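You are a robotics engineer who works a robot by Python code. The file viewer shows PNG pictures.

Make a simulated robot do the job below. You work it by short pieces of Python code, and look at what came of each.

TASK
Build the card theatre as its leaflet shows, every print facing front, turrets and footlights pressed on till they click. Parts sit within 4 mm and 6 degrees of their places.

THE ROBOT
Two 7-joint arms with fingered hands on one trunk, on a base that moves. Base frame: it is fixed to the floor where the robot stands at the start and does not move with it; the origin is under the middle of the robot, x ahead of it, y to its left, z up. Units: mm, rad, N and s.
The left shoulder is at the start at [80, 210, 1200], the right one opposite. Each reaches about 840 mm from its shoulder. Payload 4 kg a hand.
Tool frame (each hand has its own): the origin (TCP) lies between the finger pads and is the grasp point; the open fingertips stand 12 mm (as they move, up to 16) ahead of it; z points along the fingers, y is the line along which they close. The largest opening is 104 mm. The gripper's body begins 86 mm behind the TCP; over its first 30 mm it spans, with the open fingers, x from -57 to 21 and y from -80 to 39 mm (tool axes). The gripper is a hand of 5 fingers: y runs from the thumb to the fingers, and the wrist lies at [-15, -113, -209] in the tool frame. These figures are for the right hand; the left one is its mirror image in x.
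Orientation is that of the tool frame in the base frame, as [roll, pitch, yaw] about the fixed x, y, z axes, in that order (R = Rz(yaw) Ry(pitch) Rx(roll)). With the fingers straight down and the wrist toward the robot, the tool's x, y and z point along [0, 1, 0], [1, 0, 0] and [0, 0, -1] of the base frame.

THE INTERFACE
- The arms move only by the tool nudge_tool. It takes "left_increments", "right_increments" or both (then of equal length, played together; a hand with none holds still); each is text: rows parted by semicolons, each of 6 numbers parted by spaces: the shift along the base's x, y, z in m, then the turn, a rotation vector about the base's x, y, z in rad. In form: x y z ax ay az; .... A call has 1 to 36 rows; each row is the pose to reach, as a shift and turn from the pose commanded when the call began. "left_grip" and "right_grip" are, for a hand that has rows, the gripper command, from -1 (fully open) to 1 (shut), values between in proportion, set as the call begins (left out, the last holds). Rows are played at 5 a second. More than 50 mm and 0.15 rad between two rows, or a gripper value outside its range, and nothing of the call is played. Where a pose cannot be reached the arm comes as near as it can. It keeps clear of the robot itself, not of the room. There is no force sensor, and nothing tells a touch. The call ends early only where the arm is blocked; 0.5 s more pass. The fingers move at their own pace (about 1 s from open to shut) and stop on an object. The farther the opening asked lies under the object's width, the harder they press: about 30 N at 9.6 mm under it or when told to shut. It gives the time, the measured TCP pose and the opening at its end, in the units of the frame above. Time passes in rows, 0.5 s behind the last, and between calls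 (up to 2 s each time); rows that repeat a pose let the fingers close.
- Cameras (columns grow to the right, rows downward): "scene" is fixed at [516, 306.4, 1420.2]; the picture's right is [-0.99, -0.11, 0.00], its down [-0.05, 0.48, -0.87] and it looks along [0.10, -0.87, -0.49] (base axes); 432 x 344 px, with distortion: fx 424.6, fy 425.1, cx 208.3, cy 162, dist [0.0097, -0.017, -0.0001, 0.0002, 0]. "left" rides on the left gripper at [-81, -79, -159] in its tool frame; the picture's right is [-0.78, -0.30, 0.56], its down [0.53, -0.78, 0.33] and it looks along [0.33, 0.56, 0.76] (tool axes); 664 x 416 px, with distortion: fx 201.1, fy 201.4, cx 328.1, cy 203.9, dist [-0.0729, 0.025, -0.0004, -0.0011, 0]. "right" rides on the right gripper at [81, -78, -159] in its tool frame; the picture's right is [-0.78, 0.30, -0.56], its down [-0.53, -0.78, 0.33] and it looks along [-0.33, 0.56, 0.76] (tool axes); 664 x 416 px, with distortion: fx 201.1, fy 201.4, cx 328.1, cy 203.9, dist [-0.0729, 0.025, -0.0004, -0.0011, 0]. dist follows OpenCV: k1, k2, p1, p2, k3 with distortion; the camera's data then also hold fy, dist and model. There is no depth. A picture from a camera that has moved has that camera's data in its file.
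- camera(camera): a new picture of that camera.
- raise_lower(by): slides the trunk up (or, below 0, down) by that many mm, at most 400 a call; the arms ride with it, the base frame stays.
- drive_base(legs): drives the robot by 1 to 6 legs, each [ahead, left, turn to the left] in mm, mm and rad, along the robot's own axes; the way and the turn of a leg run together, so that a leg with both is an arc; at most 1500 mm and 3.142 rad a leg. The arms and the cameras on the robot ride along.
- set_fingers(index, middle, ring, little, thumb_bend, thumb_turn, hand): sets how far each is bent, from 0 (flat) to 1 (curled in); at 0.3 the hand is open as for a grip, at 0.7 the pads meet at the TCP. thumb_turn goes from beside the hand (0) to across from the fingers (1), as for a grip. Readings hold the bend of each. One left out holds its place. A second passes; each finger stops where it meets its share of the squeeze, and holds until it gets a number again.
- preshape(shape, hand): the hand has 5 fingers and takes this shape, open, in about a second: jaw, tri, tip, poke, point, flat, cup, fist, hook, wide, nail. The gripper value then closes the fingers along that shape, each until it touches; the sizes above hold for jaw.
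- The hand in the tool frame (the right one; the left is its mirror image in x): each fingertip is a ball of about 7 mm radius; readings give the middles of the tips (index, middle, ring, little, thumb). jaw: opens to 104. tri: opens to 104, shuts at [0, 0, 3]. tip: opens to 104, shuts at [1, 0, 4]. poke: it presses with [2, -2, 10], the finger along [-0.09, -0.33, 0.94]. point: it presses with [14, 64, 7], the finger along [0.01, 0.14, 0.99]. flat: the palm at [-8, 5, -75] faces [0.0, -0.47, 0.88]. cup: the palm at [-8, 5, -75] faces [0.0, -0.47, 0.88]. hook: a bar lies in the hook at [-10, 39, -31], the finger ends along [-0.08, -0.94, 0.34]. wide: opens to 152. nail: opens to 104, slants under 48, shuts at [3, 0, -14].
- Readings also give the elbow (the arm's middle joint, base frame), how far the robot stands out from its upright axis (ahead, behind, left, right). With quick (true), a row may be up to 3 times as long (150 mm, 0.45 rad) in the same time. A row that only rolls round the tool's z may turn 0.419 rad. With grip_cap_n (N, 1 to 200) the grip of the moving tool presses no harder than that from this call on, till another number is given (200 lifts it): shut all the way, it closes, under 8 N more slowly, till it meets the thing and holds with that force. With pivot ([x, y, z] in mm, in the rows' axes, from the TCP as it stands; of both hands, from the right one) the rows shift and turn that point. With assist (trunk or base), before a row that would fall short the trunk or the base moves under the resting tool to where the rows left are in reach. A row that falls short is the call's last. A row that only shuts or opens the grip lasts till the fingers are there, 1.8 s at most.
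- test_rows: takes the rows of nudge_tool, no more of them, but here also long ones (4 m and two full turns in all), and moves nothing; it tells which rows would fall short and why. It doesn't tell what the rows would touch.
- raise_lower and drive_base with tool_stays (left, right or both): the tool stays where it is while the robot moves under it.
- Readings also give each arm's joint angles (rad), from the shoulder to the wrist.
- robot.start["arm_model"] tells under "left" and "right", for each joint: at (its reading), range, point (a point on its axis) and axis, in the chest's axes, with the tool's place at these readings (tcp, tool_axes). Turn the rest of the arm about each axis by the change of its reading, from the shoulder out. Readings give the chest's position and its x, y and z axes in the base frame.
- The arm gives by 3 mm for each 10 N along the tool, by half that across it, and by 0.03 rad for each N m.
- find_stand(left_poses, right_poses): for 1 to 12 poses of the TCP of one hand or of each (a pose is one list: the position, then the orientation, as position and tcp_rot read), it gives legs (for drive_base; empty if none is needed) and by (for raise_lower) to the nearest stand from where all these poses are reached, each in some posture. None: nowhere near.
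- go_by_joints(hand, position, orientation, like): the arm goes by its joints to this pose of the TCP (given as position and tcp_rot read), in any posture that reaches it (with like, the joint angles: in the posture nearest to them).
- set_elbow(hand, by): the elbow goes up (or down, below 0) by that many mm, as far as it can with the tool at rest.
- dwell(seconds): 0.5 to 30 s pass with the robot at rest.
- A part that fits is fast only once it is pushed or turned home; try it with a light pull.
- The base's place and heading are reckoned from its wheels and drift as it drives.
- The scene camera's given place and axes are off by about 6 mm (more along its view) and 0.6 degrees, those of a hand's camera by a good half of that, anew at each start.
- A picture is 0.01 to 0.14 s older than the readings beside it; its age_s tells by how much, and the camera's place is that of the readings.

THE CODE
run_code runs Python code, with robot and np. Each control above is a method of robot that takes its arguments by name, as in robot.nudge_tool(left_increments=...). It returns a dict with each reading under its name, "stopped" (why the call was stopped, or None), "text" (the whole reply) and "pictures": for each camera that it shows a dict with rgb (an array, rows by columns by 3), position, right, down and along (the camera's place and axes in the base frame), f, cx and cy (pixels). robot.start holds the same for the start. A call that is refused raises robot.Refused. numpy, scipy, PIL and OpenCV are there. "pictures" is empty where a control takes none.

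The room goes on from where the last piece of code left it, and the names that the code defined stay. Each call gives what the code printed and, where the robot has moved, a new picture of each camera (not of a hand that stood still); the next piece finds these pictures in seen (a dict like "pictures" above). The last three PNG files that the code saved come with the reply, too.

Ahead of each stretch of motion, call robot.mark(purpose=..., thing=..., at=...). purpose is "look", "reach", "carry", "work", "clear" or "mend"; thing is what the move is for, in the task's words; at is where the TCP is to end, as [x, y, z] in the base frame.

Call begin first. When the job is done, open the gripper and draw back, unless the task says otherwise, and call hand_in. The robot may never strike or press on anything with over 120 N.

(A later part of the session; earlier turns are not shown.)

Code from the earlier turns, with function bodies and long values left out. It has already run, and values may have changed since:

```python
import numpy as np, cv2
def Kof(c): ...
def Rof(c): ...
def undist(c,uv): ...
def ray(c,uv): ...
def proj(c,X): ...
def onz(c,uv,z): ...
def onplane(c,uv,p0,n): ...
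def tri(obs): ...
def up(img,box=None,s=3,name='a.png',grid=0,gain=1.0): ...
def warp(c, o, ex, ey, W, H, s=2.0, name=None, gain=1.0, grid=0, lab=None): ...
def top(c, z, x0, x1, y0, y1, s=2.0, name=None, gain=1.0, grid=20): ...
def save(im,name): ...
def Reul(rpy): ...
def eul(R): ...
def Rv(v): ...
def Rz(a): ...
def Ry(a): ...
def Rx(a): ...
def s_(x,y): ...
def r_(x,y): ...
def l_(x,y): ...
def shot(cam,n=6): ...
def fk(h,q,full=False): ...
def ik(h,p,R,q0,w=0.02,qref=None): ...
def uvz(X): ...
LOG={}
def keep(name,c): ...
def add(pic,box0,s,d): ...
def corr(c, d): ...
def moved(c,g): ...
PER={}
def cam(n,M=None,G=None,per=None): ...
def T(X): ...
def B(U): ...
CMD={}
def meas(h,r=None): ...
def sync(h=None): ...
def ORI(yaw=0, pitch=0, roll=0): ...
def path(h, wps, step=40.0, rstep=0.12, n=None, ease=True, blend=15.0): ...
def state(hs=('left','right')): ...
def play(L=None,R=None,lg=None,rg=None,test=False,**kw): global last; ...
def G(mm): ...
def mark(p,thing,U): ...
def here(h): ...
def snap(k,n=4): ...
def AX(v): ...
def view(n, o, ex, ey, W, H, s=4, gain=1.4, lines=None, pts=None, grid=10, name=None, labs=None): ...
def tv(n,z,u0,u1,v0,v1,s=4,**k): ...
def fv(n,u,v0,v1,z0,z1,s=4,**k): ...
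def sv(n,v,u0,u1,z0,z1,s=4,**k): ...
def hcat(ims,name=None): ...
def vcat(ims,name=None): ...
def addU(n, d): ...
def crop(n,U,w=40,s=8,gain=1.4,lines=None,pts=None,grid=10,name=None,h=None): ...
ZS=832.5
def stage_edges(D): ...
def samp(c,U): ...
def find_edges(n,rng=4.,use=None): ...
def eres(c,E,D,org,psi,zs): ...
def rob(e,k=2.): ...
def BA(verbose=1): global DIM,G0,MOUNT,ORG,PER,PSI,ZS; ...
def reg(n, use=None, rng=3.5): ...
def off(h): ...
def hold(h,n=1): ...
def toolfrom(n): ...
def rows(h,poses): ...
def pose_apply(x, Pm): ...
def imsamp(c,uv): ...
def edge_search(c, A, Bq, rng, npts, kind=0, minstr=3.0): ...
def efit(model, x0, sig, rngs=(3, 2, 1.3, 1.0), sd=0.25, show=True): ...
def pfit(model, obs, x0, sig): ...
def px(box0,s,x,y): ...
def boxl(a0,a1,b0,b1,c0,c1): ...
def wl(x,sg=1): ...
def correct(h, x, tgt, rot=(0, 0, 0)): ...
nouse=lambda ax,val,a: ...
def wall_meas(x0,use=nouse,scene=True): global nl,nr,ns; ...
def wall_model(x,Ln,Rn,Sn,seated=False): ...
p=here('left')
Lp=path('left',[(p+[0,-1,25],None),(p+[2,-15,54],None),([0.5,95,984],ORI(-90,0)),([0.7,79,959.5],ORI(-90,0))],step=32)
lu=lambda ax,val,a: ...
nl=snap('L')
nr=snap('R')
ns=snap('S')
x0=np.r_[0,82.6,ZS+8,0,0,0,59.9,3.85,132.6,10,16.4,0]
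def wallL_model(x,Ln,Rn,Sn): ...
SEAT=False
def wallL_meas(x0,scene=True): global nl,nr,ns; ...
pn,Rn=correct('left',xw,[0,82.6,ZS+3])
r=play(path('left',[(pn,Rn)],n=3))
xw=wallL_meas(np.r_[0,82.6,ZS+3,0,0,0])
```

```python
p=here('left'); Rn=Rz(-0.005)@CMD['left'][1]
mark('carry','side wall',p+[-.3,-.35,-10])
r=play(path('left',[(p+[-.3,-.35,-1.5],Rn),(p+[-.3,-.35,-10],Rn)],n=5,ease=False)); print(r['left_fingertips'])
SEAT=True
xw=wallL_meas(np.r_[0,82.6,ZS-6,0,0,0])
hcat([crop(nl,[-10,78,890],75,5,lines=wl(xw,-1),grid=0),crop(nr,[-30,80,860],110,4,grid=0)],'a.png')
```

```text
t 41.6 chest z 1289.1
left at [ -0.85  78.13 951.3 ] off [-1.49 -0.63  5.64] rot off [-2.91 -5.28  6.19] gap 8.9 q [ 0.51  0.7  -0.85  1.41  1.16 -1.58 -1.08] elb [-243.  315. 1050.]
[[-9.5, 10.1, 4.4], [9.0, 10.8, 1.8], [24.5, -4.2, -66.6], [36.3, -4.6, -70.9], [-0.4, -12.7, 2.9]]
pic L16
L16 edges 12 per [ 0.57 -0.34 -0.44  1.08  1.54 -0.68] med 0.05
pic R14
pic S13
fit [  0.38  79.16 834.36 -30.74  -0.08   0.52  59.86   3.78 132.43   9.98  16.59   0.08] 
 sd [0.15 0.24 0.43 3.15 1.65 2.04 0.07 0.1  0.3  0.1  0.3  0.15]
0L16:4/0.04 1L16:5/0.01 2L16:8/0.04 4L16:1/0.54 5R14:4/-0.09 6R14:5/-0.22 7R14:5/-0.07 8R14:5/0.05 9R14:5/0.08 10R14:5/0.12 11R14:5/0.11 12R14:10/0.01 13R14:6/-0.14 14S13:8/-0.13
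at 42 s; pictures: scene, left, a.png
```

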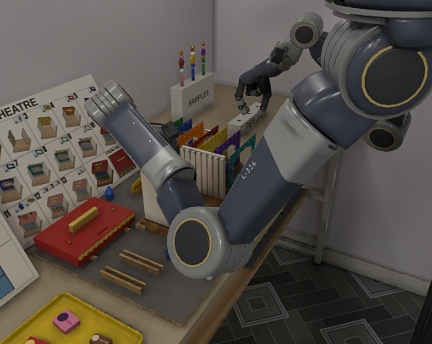

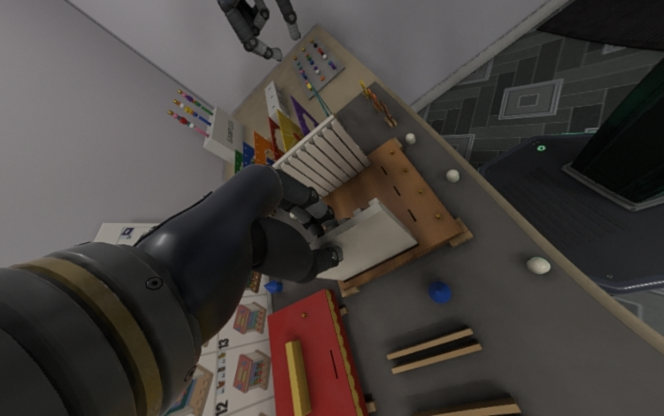

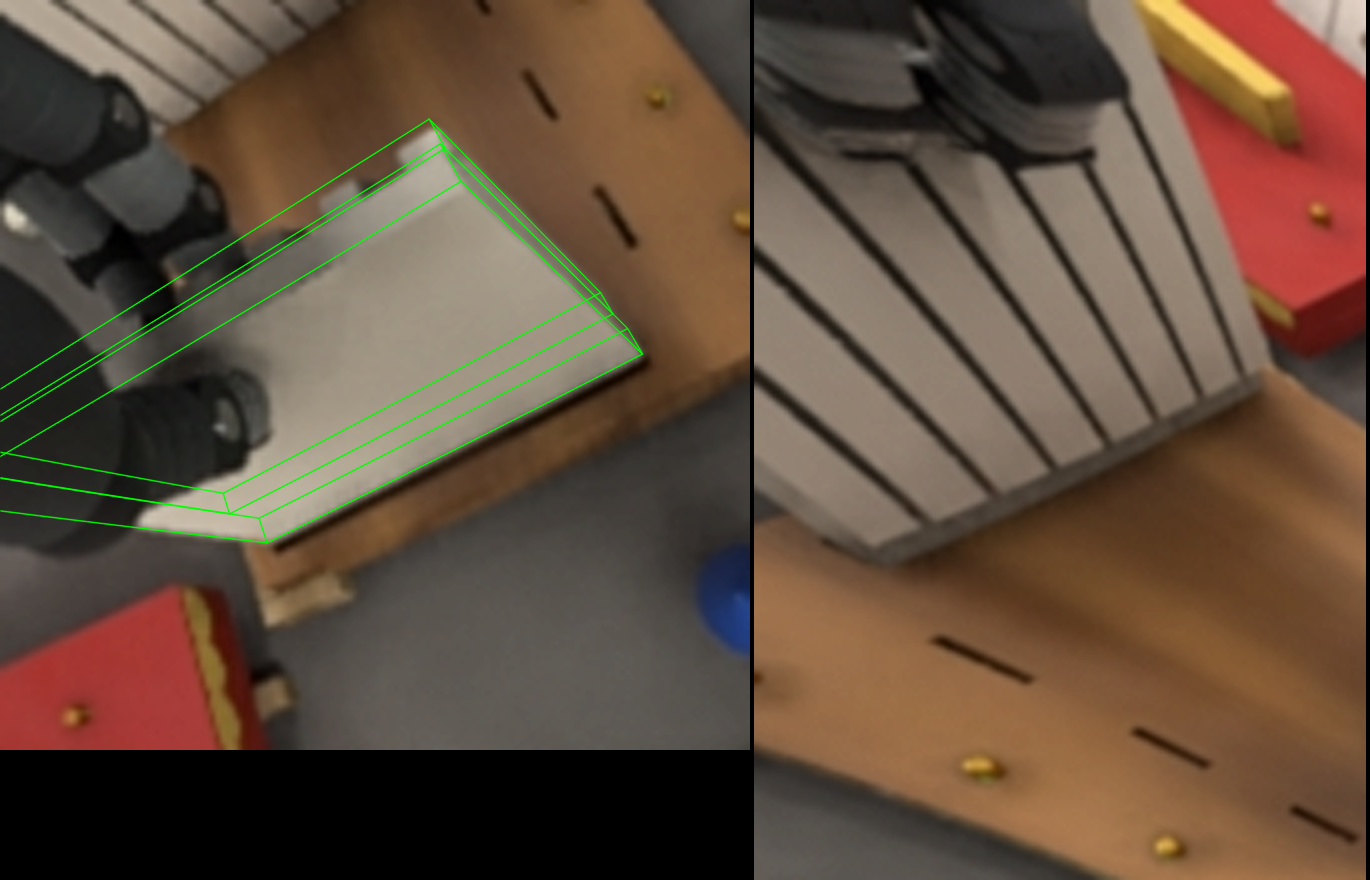

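```python
p=here('left')
mark('mend','side wall',p+[0,0,9])
r=play(path('left',[(p+[0,0,9],None)],n=3,ease=False)); print(r['left_fingertips'])
SEAT=False
xw=wallL_meas(np.r_[0,80.5,ZS+3,-15,0,0])
hcat([crop(nl,[-10,78,890],75,5,lines=wl(xw,-1),grid=0),crop(nr,[-30,80,860],110,4,lines=wl(xw,-1),grid=0)],'a.png')
```

```text
t 42.5 chest z 1289.0
left at [ -0.53  78.39 955.9 ] off [-1.16 -0.38  1.24] rot off [ 1.04 -0.25  6.14] gap 8.5 q [ 0.51  0.7  -0.84  1.42  1.16 -1.59 -1.07] elb [-243.  314. 1049.]
[[-9.5, 10.1, 4.4], [8.8, 11.0, 4.3], [24.5, -4.2, -66.6], [36.3, -4.6, -70.9], [-0.2, -14.1, 3.1]]
pic L17
L17 edges 12 per [ 0.48 -0.33 -0.27  0.96  1.4  -0.42] med 0.03
pic R15
pic S14
fit [ -1.32  80.46 835.5  -25.45  10.26 -10.08  59.89   3.84 132.38  10.01  16.62  -0.08] 
 sd [0.13 0.08 0.19 1.85 1.37 1.19 0.06 0.08 0.28 0.09 0.19 0.1 ]
0L17:4/0.16 1L17:5/-0.03 2L17:8/0.07 3L17:1/0.09 4L17:1/0.14 5L17:12/0.05 6R15:10/-0.03 7S14:3/-0.26 8R15:3/0.26 9R15:5/-0.20 10R15:5/0.00 11R15:5/0.03 12R15:5/0.02 13R15:5/0.01 14R15:5/0.01 15R15:10/-0.00 16R15:6/-0.08 17S14:8/-0.10
at 43 s; pictures: scene, left, a.png
```

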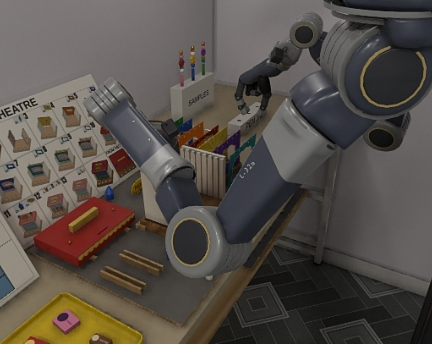

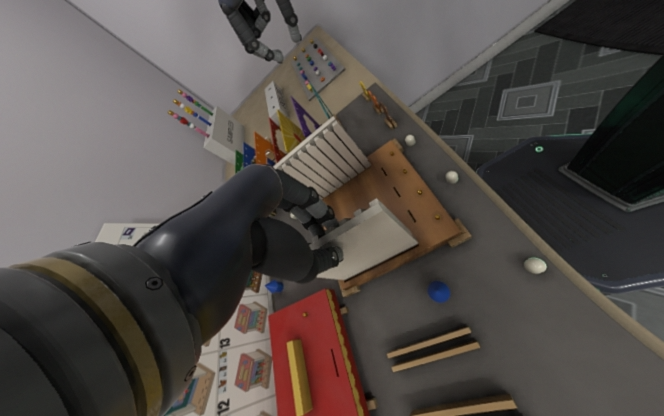

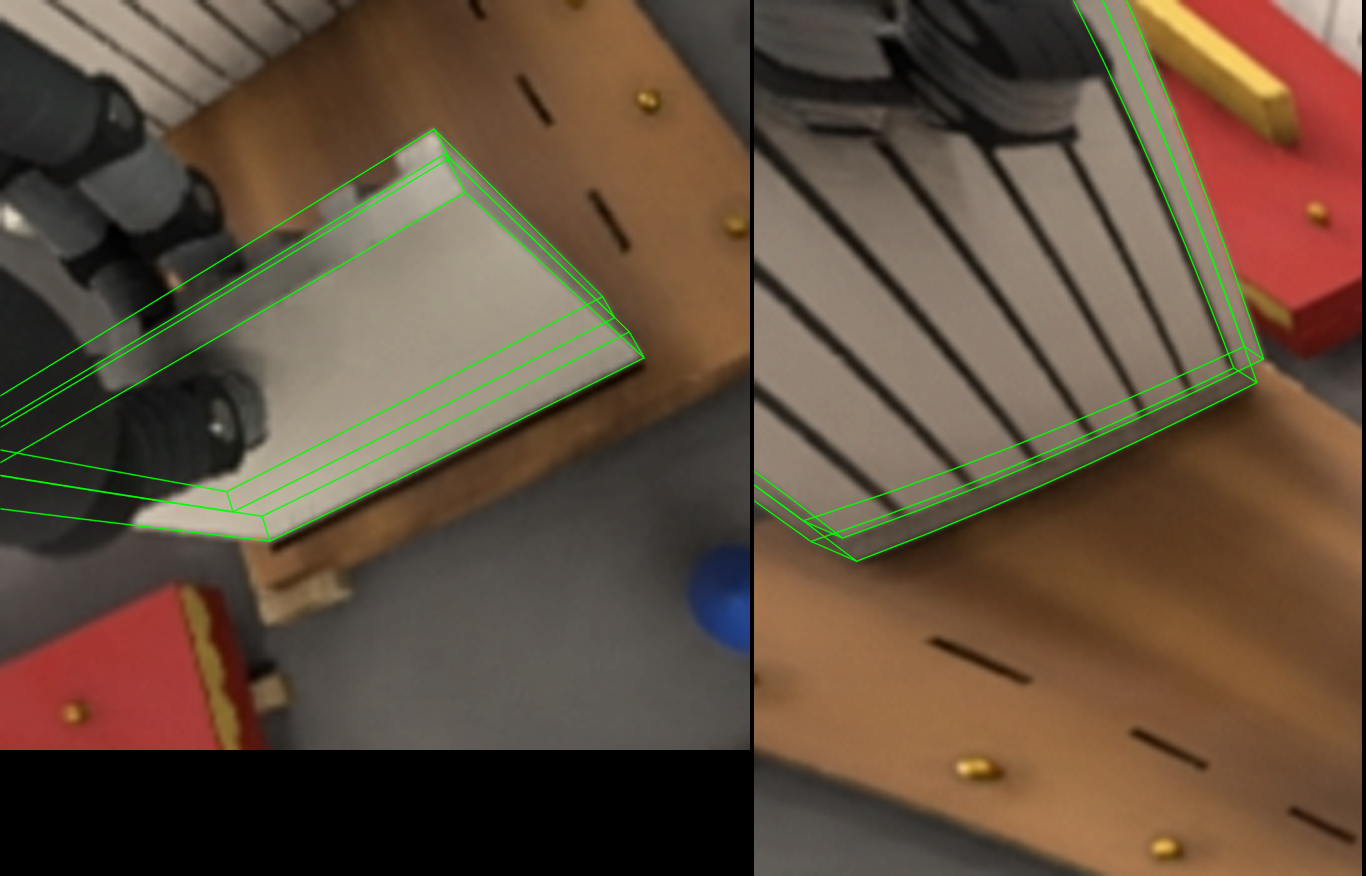

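```python
pn,Rn=correct('left',xw,[-1.2,82.6,ZS+4.2],rot=(-8,38,0)); print(pn)
mark('mend','side wall',pn)
r=play(path('left',[(pn,Rn)],n=3)); print(r['left_fingertips'])
xw=wallL_meas(np.r_[-1.2,82.6,ZS+4.2,-8,38,0])
print(pose_apply(xw,[[59.5,0,0],[-59.5,0,0]]))
```

```text
[  4.12  78.81 956.07]
t 43.6 chest z 1289.1
left at [  3.77  79.55 957.7 ] off [-0.35  0.74  1.63] rot off [-4.9   1.06  3.21] gap 8.5 q [ 0.49  0.73 -0.84  1.38  1.18 -1.6  -1.04] elb [-231.  312. 1054.]
[[-9.5, 10.1, 4.4], [8.8, 11.0, 4.3], [24.5, -4.2, -66.6], [36.3, -4.6, -70.9], [-0.2, -14.1, 3.1]]
pic L18
L18 edges 12 per [ 0.94 -0.4  -0.06  0.55  2.72 -0.42] med 0.05
pic R16
pic S15
fit [ -0.53  81.53 837.63 -13.49  35.08  -2.52  59.88   3.92 132.51  10.01  16.76  -0.17] 
 sd [0.13 0.08 0.19 1.81 1.41 1.16 0.06 0.08 0.27 0.09 0.19 0.1 ]
0L18:4/0.24 1L18:5/-0.04 2L18:8/0.07 3L18:1/-0.05 4L18:1/0.12 5L18:12/0.06 6R16:10/-0.06 7S15:3/-0.29 8R16:3/0.02 9R16:5/-0.04 10R16:5/0.00 11R16:5/0.00 12R16:5/-0.03 13R16:5/-0.00 14R16:5/-0.01 15R16:10/0.03 16R16:6/-0.09 17S15:8/-0.12
[[ 58.93  81.37 835.55]
 [-60.    81.7  839.72]]
at 44 s; pictures: scene, left
```

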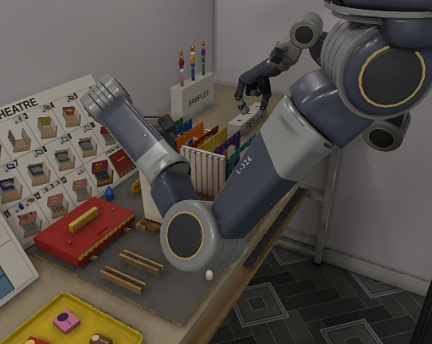

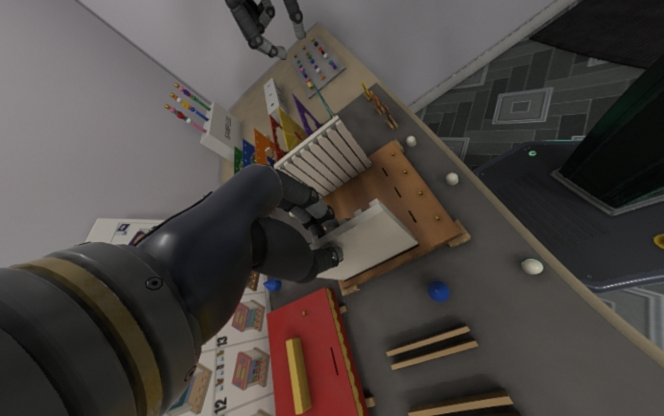

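```python
p=here('left')
mark('mend','side wall',p+[-.3,1.2,-2])
r=play(path('left',[(p+[-.3,1.2,-2],None)],n=2,ease=False))
xw=wallL_meas(np.r_[xw[:3]+[-.3,1.2,-2],xw[3:6]])
print(pose_apply(xw,[[59.5,0,0],[-59.5,0,0]]))
```

```text
t 44.5 chest z 1289.1
left at [  3.24  79.75 954.7 ] off [-0.58 -0.26  0.63] rot off [-4.9   1.05  5.21] gap 8.5 q [ 0.49  0.73 -0.84  1.38  1.17 -1.6  -1.05] elb [-236.  313. 1053.]
pic L19
L19 edges 12 per [-0.05  0.06 -0.2   0.11 -0.17 -0.16] med 0.02
pic R17
pic S16
fit [ -1.5   81.79 835.86 -16.42  34.8   -1.47  59.98   3.81 132.25   9.99  16.7    0.01] 
 sd [0.13 0.08 0.19 1.92 1.38 1.2  0.07 0.08 0.28 0.09 0.19 0.11]
0L19:4/-0.00 1L19:5/-0.08 2L19:8/0.10 3L19:1/0.53 4L19:1/0.09 5L19:12/0.08 6R17:10/-0.02 7S16:3/-0.31 8R17:3/0.01 9R17:5/-0.14 10R17:5/0.03 11R17:5/0.05 12R17:5/0.01 13R17:5/0.01 14R17:5/-0.06 15R17:10/0.03 16R17:6/-0.16 17S16:8/0.01
[[ 57.97  81.69 833.79]
 [-60.96  81.9  837.93]]
at 44 s; pictures: scene
```

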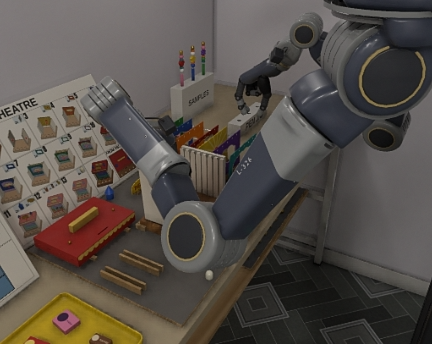

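```python
p=here('left'); Rc=CMD['left'][1]
w=[(B(p+d),Rc) for d in ([.3,.7,-.6],[.5,1.1,-1.5],[.7,1.5,-2.4],[.9,1.8,-3.2],[1.1,1.8,-4.2])]
mark('mend','side wall',T(w[-1][0]))
r=play(w)
SEAT=True
xw=wallL_meas(np.r_[xw[:3]+[1,1,-4],xw[3:6]])
print(pose_apply(xw,[[59.5,0,0],[-59.5,0,0]]))
hcat([crop(nl,[-10,78,890],75,5,grid=0),crop(nr,[-30,80,860],110,4,grid=0)],'a.png')
```

```text
t 45.8 chest z 1289.1
left at [  4.73  81.07 952.6 ] off [-0.19 -0.74  2.73] rot off [-4.9   1.05  5.21] gap 9.5 q [ 0.49  0.72 -0.84  1.37  1.17 -1.6  -1.06] elb [-235.  316. 1056.]
pic L20
L20 edges 12 per [ 0.5  -0.55 -0.06  0.94  1.25 -0.91] med 0.06
pic R18
pic S17
fit [  0.6   83.66 832.18 -18.58  31.14 -20.37  59.9    3.8  132.34  10.    16.66  -0.12] 
 sd [0.15 0.23 0.34 3.   1.62 1.6  0.07 0.09 0.29 0.09 0.29 0.12]
0L20:4/0.13 1L20:5/0.03 2L20:8/0.03 3L20:1/0.14 4L20:1/0.17 5R18:3/-0.01 6R18:5/-0.17 7R18:5/0.06 8R18:5/0.04 9R18:5/0.03 10R18:5/0.02 11R18:5/-0.01 12R18:10/0.03 13R18:6/-0.10 14S17:8/-0.11
[[ 60.06  82.43 830.34]
 [-58.85  84.89 834.02]]
at 46 s; pictures: scene, left, a.png
```

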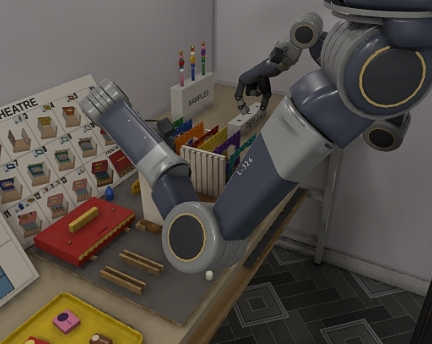

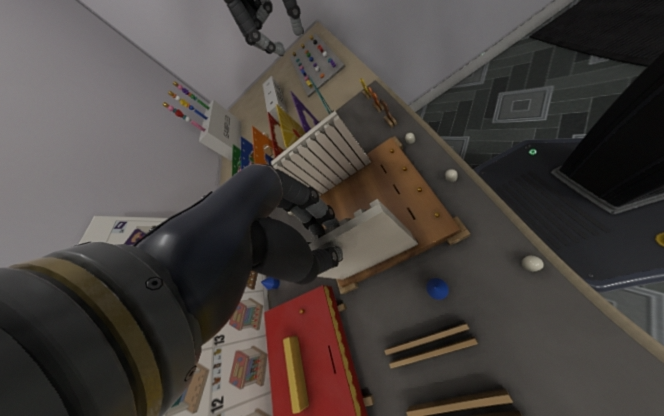

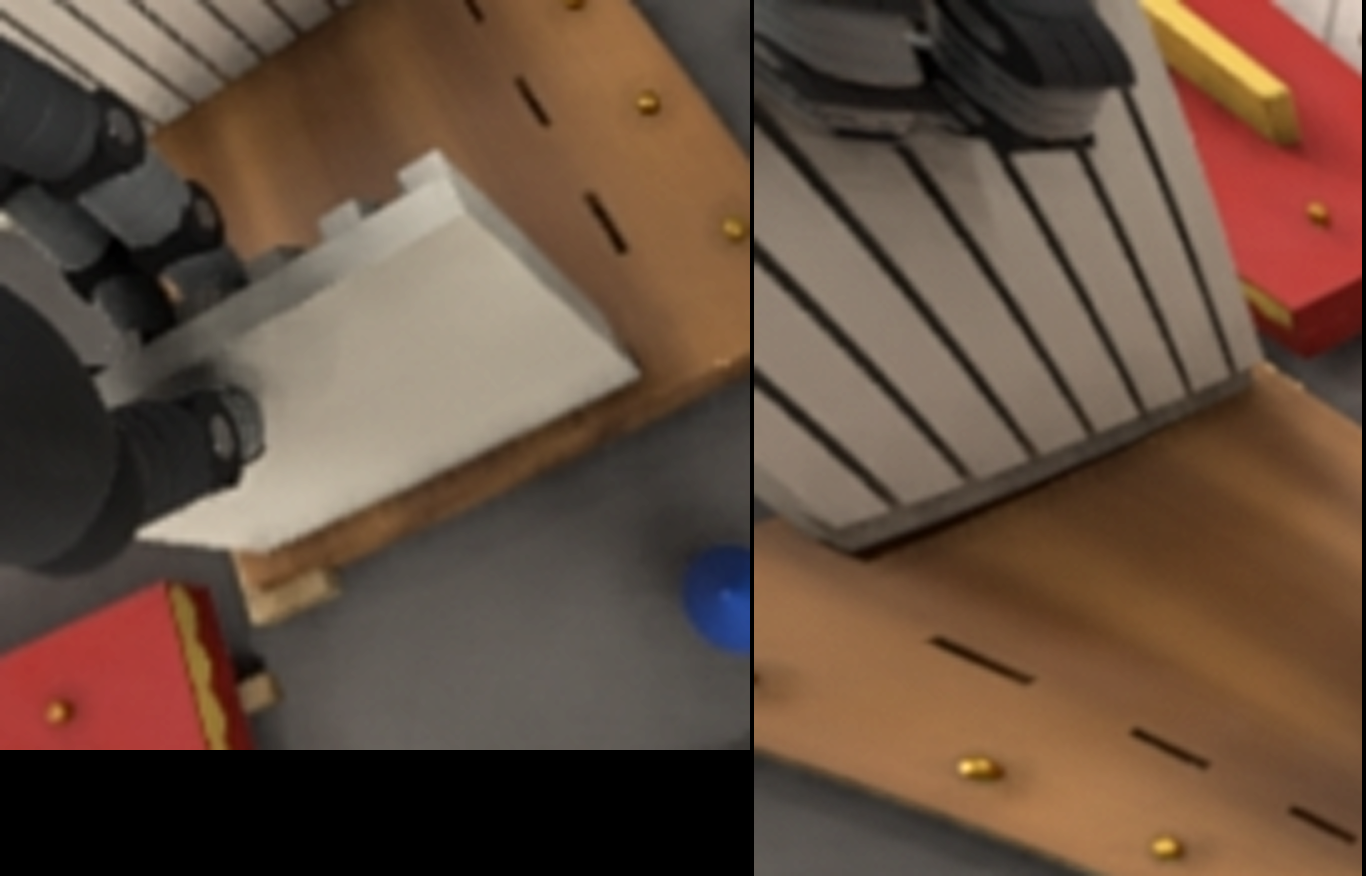

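```python
p=here('left'); Rc=CMD['left'][1]
w=[(B(p+d),Rz(a)@Rc) for d,a in (([0,-.5,0],.008),([0,-1.0,-.3],.016),([0,-1.4,-1.0],.022),([0,-1.6,-2.0],.026),([0,-1.6,-3.5],.026))]
mark('mend','side wall',T(w[-1][0]))
r=play(w)
xw=wallL_meas(np.r_[xw[:3]+[0,-1,-3],xw[3:5],0])
print(pose_apply(xw,[[59.5,0,0],[-59.5,0,0]]))
hcat([crop(nl,[-10,78,890],75,5,grid=0),crop(nr,[-30,80,860],110,4,grid=0)],'a.png')
```

```text
t 46.9 chest z 1289.1
left at [  3.1   80.56 947.  ] off [-1.83  0.35  0.63] rot off [ 3.19 -1.73 -2.13] gap 9.5 q [ 0.49  0.71 -0.84  1.38  1.15 -1.58 -1.04] elb [-237.  309. 1052.]
pic L21
L21 edges 12 per [ 0.35 -0.42  0.07  0.77  0.96 -0.36] med 0.06
pic R19
pic S18
fit [  0.17  82.55 828.45 -14.01  29.86  -0.74  59.91   3.81 132.38  10.01  16.61  -0.09] 
 sd [0.15 0.22 0.34 2.91 1.6  1.55 0.07 0.09 0.28 0.09 0.28 0.12]
0L21:4/0.14 1L21:5/-0.01 2L21:8/-0.00 3L21:1/0.08 4L21:1/0.20 5R19:4/0.03 6R19:5/-0.05 7R19:5/-0.02 8R19:5/0.00 9R19:5/0.04 10R19:5/0.00 11R19:5/0.02 12R19:10/0.01 13R19:6/-0.11 14S18:8/-0.11
[[ 59.64  82.5  826.67]
 [-59.31  82.61 830.23]]
at 47 s; pictures: scene, left, a.png
```

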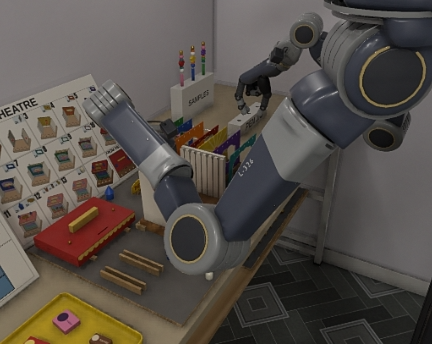

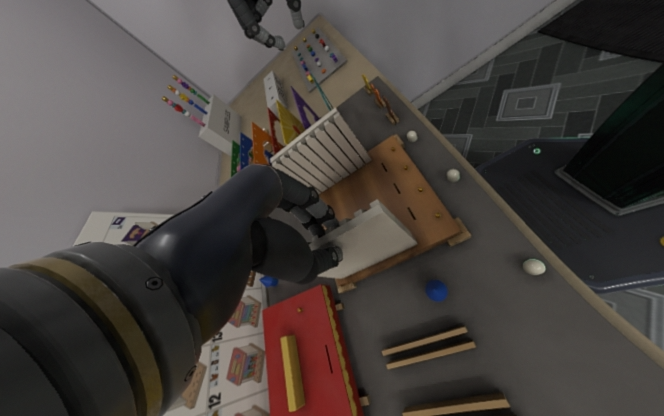

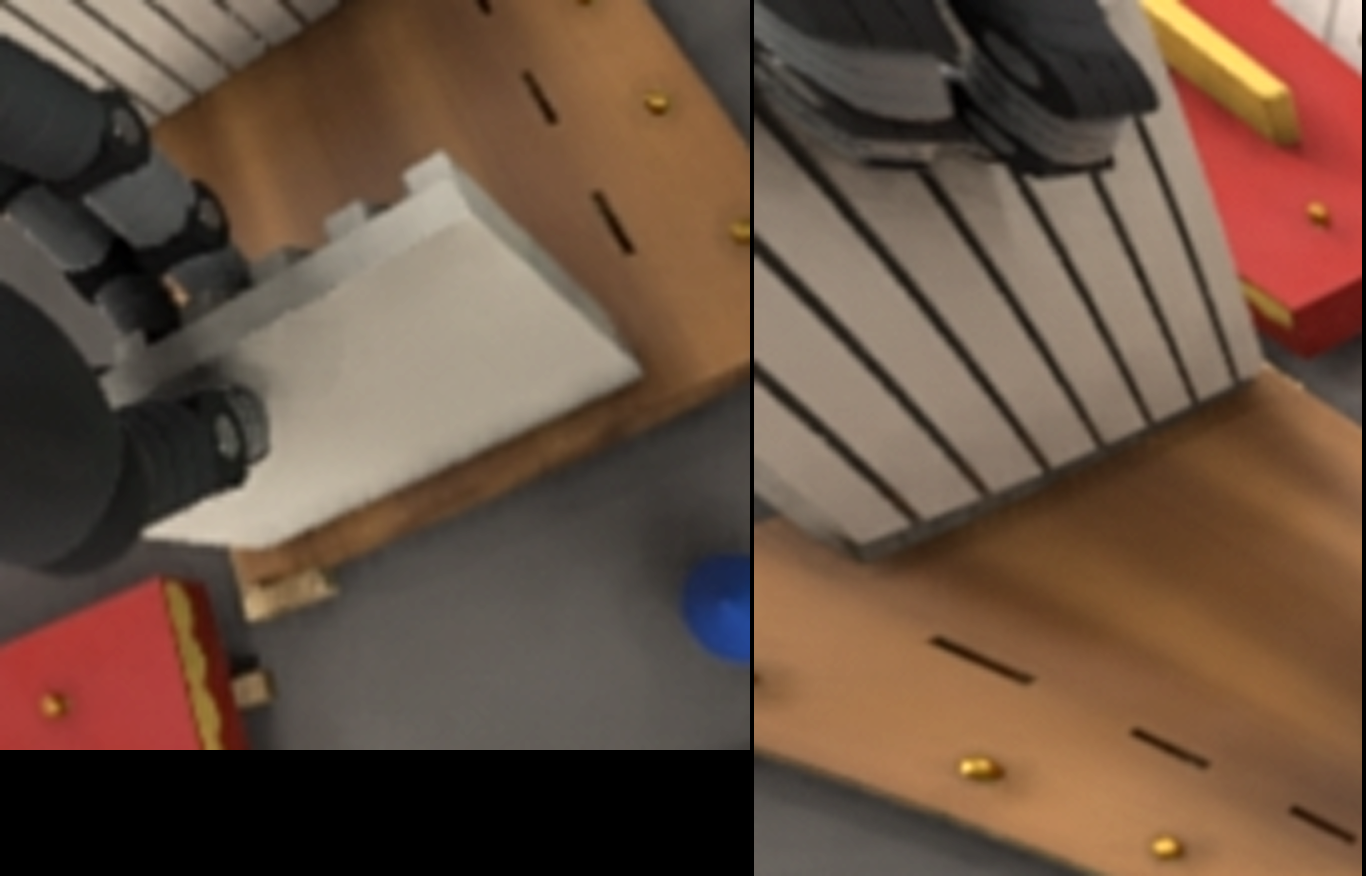

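```python
pn,Rn=correct('left',xw,[0,82.6,816],rot=(-5,0,0)); print(pn)
mark('work','side wall',pn)
r=play(path('left',[(pn,Rn)],n=5))
xw=wallL_meas(np.r_[0,82.6,817.5,-5,0,0])
print(r['left_fingertips'])
```

```text
[  1.22  79.19 933.93]
t 48.2 chest z 1289.1
left at [ -0.13  79.45 936.4 ] off [-1.35  0.26  2.47] rot off [ 0.26  2.36 -2.03] gap 9.4 q [ 0.51  0.67 -0.86  1.41  1.11 -1.55 -1.07] elb [-250.  309. 1045.]
pic L22
L22 edges 12 per [ 0.29  0.3  -0.17 -0.57  0.83  0.31] med 0.04
pic R20
pic S19
fit [  0.35  82.52 816.77  -5.27   0.08  -1.26  59.94   3.79 132.33   9.99  16.66  -0.02] 
 sd [0.15 0.23 0.36 3.1  1.61 1.61 0.07 0.09 0.29 0.09 0.29 0.13]
0L22:4/0.07 1L22:5/-0.04 2L22:8/0.14 3L22:1/0.19 4L22:1/0.08 5R20:5/0.08 6R20:5/-0.08 7R20:5/-0.03 8R20:5/0.00 9R20:5/0.02 10R20:5/0.01 11R20:5/-0.03 12R20:10/0.02 13R20:6/-0.08 14S19:8/-0.03
[[-9.5, 10.4, 4.1], [9.6, 11.3, 4.1], [24.5, -4.2, -66.6], [36.3, -4.6, -70.9], [0.1, -12.9, 2.5]]
at 48 s; pictures: scene, left
```

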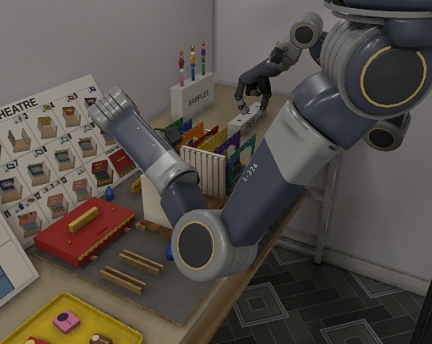

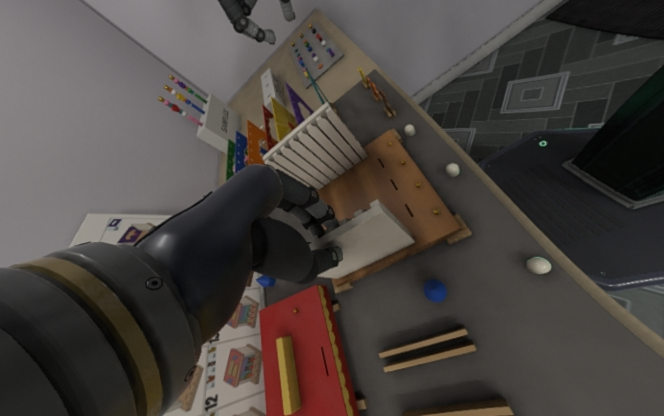

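```python
def handview(n,h,xplane,s=5,y0=-100,y1=80,z0=-130,z1=25,gain=2.2,name=None,st=None):
    st=st or LOG[n]['state']; p,R=meas(h,st); c=cam(n)
    im=np.ascontiguousarray(warp(c,p+R@[xplane,y0,z0],R[:,1],R[:,2],y1-y0,z1-z0,s,None,gain))
    for y in range(y0,y1,10):
        cv2.putText(im,str(y),((y-y0)*s-10,11),0,.36,(255,255,0),1)
        for z in range(z0,z1,10): cv2.circle(im,((y-y0)*s,(z-z0)*s),1,(0,255,255),-1)
    for z in range(z0,z1,10): cv2.putText(im,str(z),(0,(z-z0)*s+4),0,.36,(255,255,0),1)
    for t in st[h+'_fingertips']:
        q=p+R@np.array(t); d=q-c['position']; k=(xplane-((c['position']-p)@R)[0])/(d@R)[0]; q=(c['position']+d*k-p)@R
        cv2.circle(im,(int((q[1]-y0)*s),int((q[2]-z0)*s)),7*s,(255,0,255),1)
    if name: save(im,name)
    return im
handview('L7','right',5,name='a.png')
handview('R5','left',-5,name='b.png')
hcat([handview('R2','right',9,s=4,gain=1.8),handview('L22','left',-9,s=4,gain=1.8)],'c.png');
```

```text
at 48 s; pictures: a.png, b.png, c.png
```

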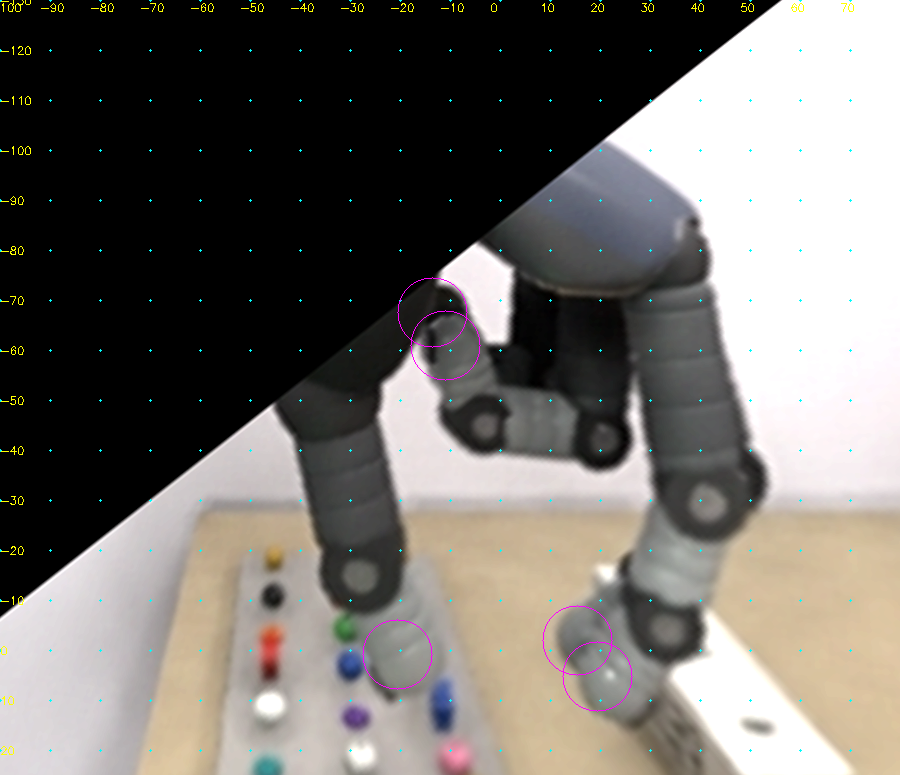

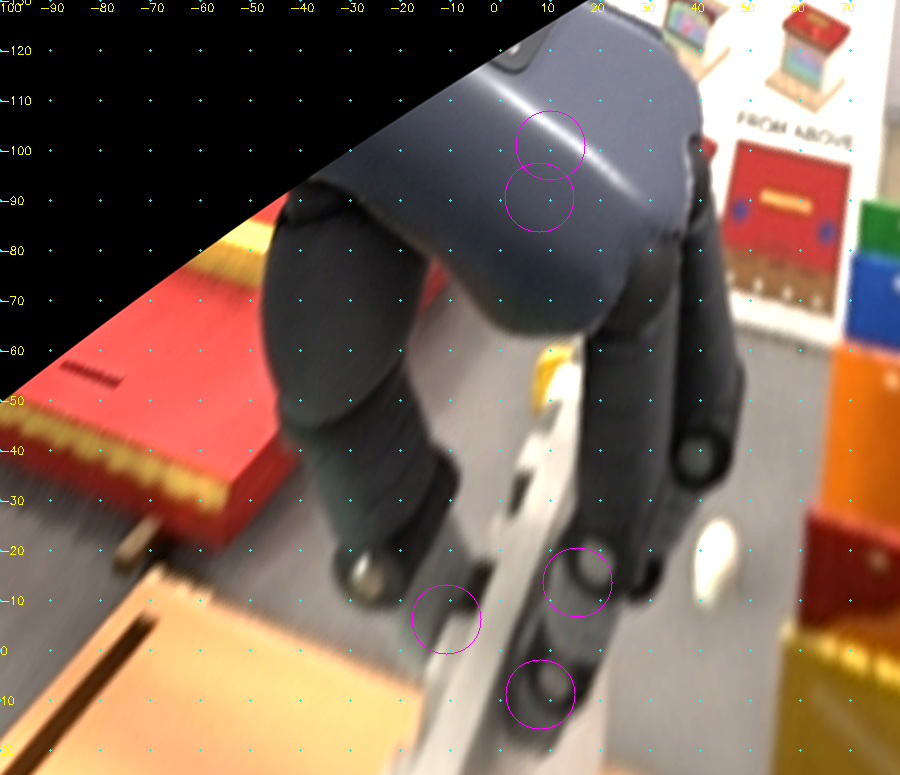

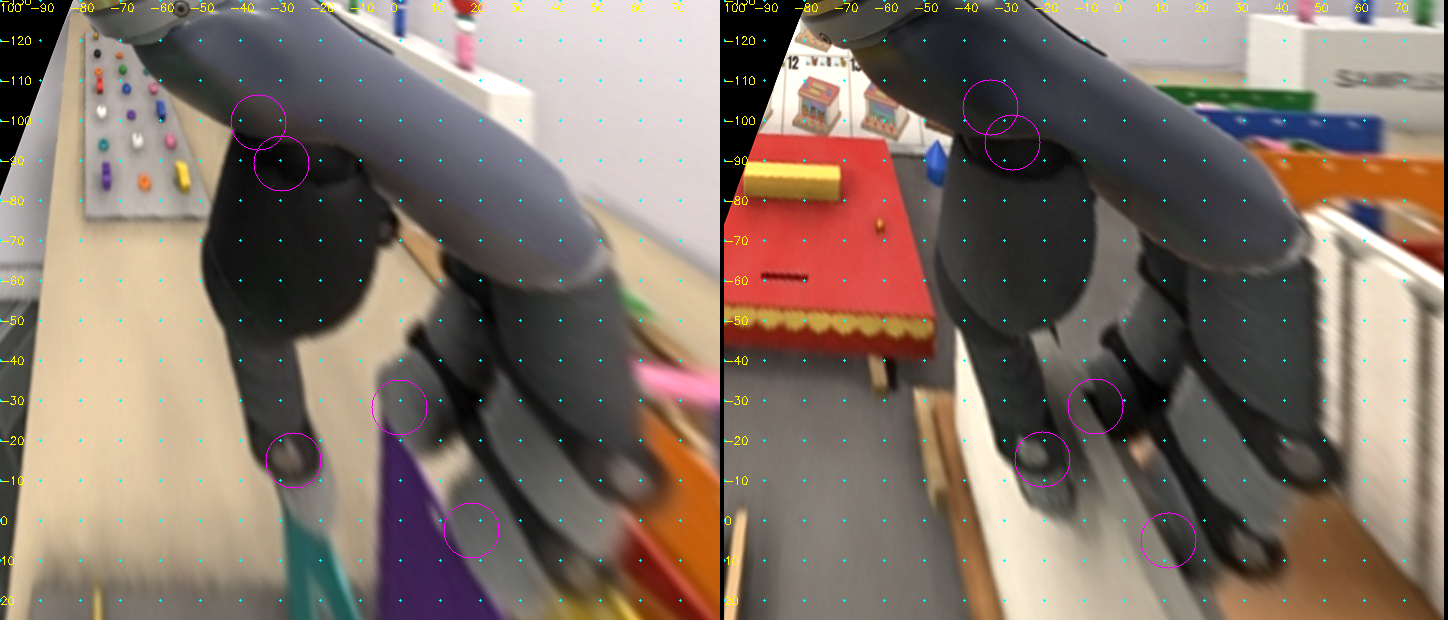

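```python
hcat([sv('L2',-132,-70,220,795,945,3.6)],'a.png')
hcat([sv('S1',-132,-70,220,795,945,4)],'b.png')
hcat([tv('L2',823,-70,220,-200,-110,4),tv('R2',924.5,-70,220,-300,-110,4)],'c.png');
```

```text
at 48 s; pictures: a.png, b.png, c.png
```

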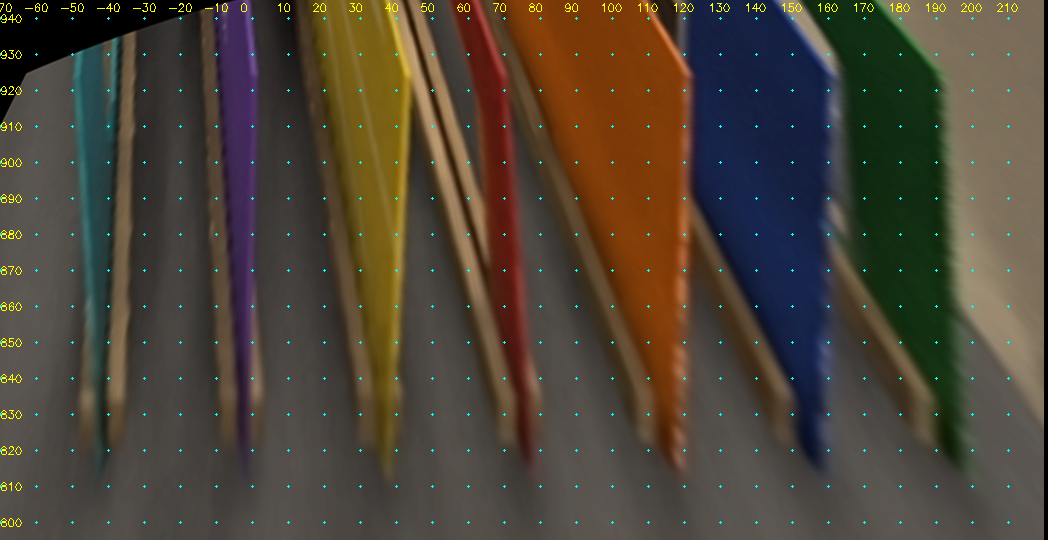

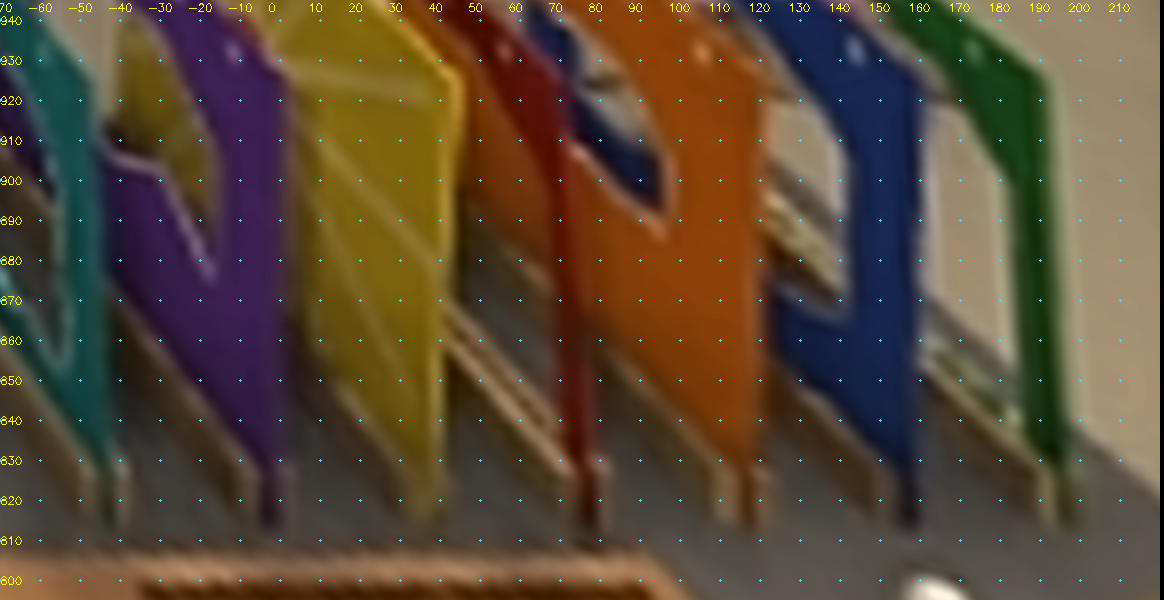

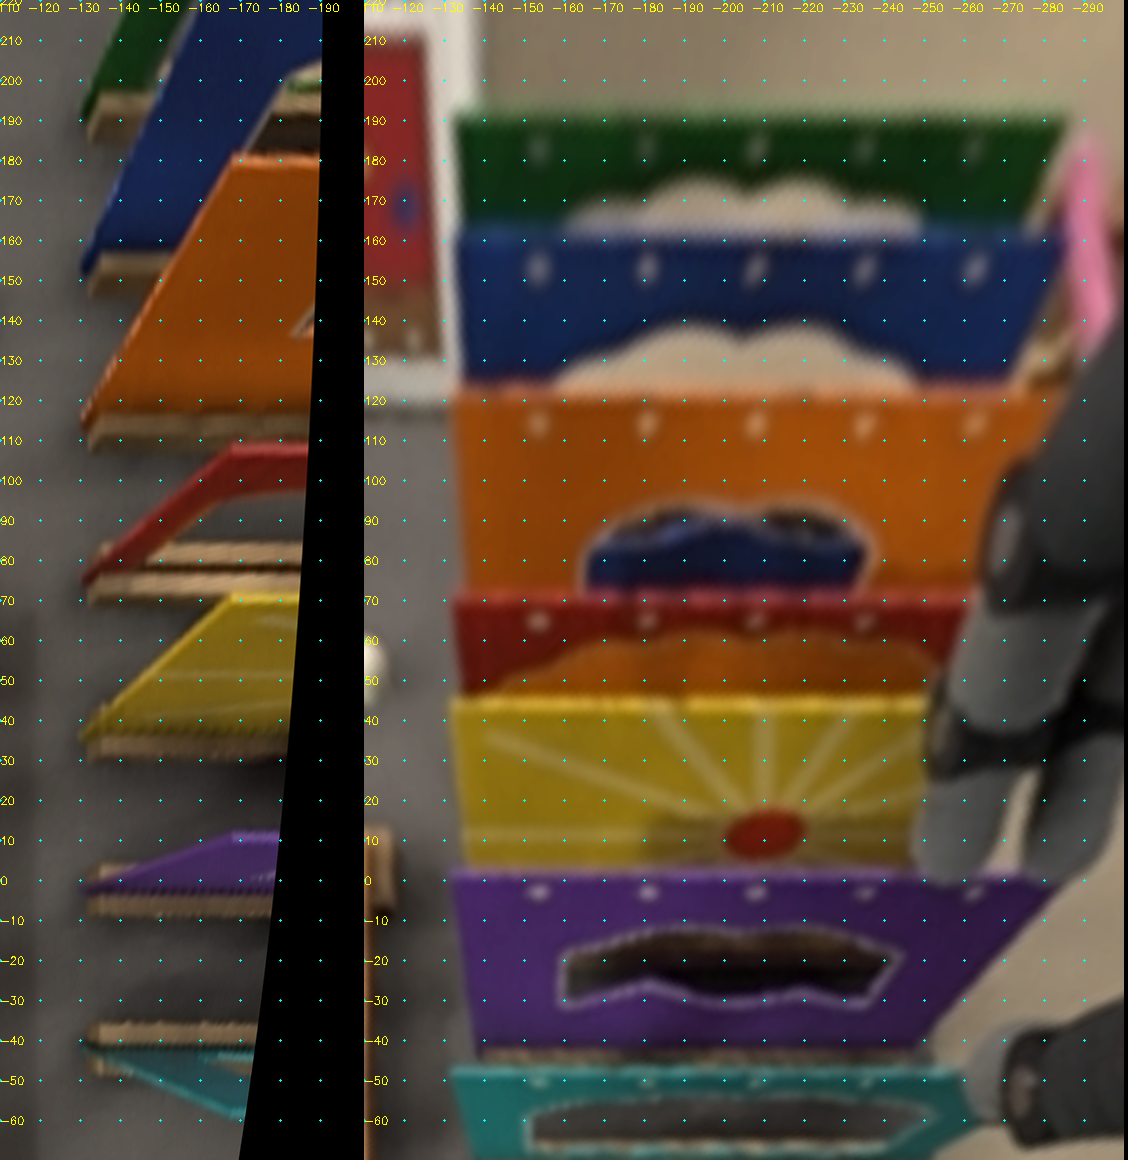

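```python
p=here('left')
mark('clear','side wall',p+[0,0,1.5])
r=play(path('left',[(p+[0,0,1.5],None)],n=3,ease=False),lg=G(30))
Lp=path('left',[(p+[0,0,40],None),([-25,125,980],ORI(-80)),([-70,165,940],ORI(-55))],n=9)
Rp=path('right',[([20,-214,985],ORI(0,2)),([38,-210,945],ORI(0,3))],n=9)
play(Lp,Rp,test=True)
mark('reach','yellow card',[38,-210,945])
r=play(Lp,Rp,rg=G(14)); print(r['right_fingertips'])
nl=snap('L'); nr=snap('R'); ns=snap('S')
up(LOG[nl]['rgb'],None,2,'a.png',gain=1.4);up(LOG[nr]['rgb'],None,2,'b.png',gain=1.4)
```

```text
t 49.9 chest z 1289.1
left at [  1.11  79.12 938.3 ] off [-0.11 -0.07  2.87] rot off [-2.77  3.24 -1.99] gap 29.5 q [ 0.51  0.68 -0.86  1.41  1.11 -1.56 -1.06] elb [-248.  310. 1045.]
every row is in reach
left fingertips at the last pose, as now bent (base frame): [[646.0, -377.0, 937.0], [664.0, -374.0, 937.0], [674.0, -342.0, 997.0], [685.0, -338.0, 1003.0], [647.0, -331.0, 938.0]]
right fingertips at the last pose, as now bent (base frame): [[618.0, -739.0, 944.0], [610.0, -756.0, 944.0], [577.0, -758.0, 1001.0], [572.0, -768.0, 1008.0], [578.0, -732.0, 943.0]]
t 52.3 chest z 1290.9
left at [-71.13 165.54 940.9 ] off [-1.13  0.54  0.9 ] rot off [-1.    4.19  4.31] gap 29.6 q [ 0.99  0.2  -0.87  1.93  0.71 -1.66 -0.85] elb [-381.  260.  993.]
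right at [  37.7  -208.01  946.8 ] off [-0.3   1.99  1.8 ] rot off [-4.    0.76  2.38] gap 13.9 q [ 0.95  0.45 -1.14  1.82  0.22 -1.31  0.32] elb [-340. -314. 1017.]
[[8.9, 14.4, 4.4], [-9.5, 13.9, 3.9], [-24.5, -6.6, -55.5], [-37.4, -7.6, -61.7], [0.4, -15.1, 3.0]]
pic L23
pic R21
pic S20
at 52 s; pictures: scene, right, left, a.png, b.png
```

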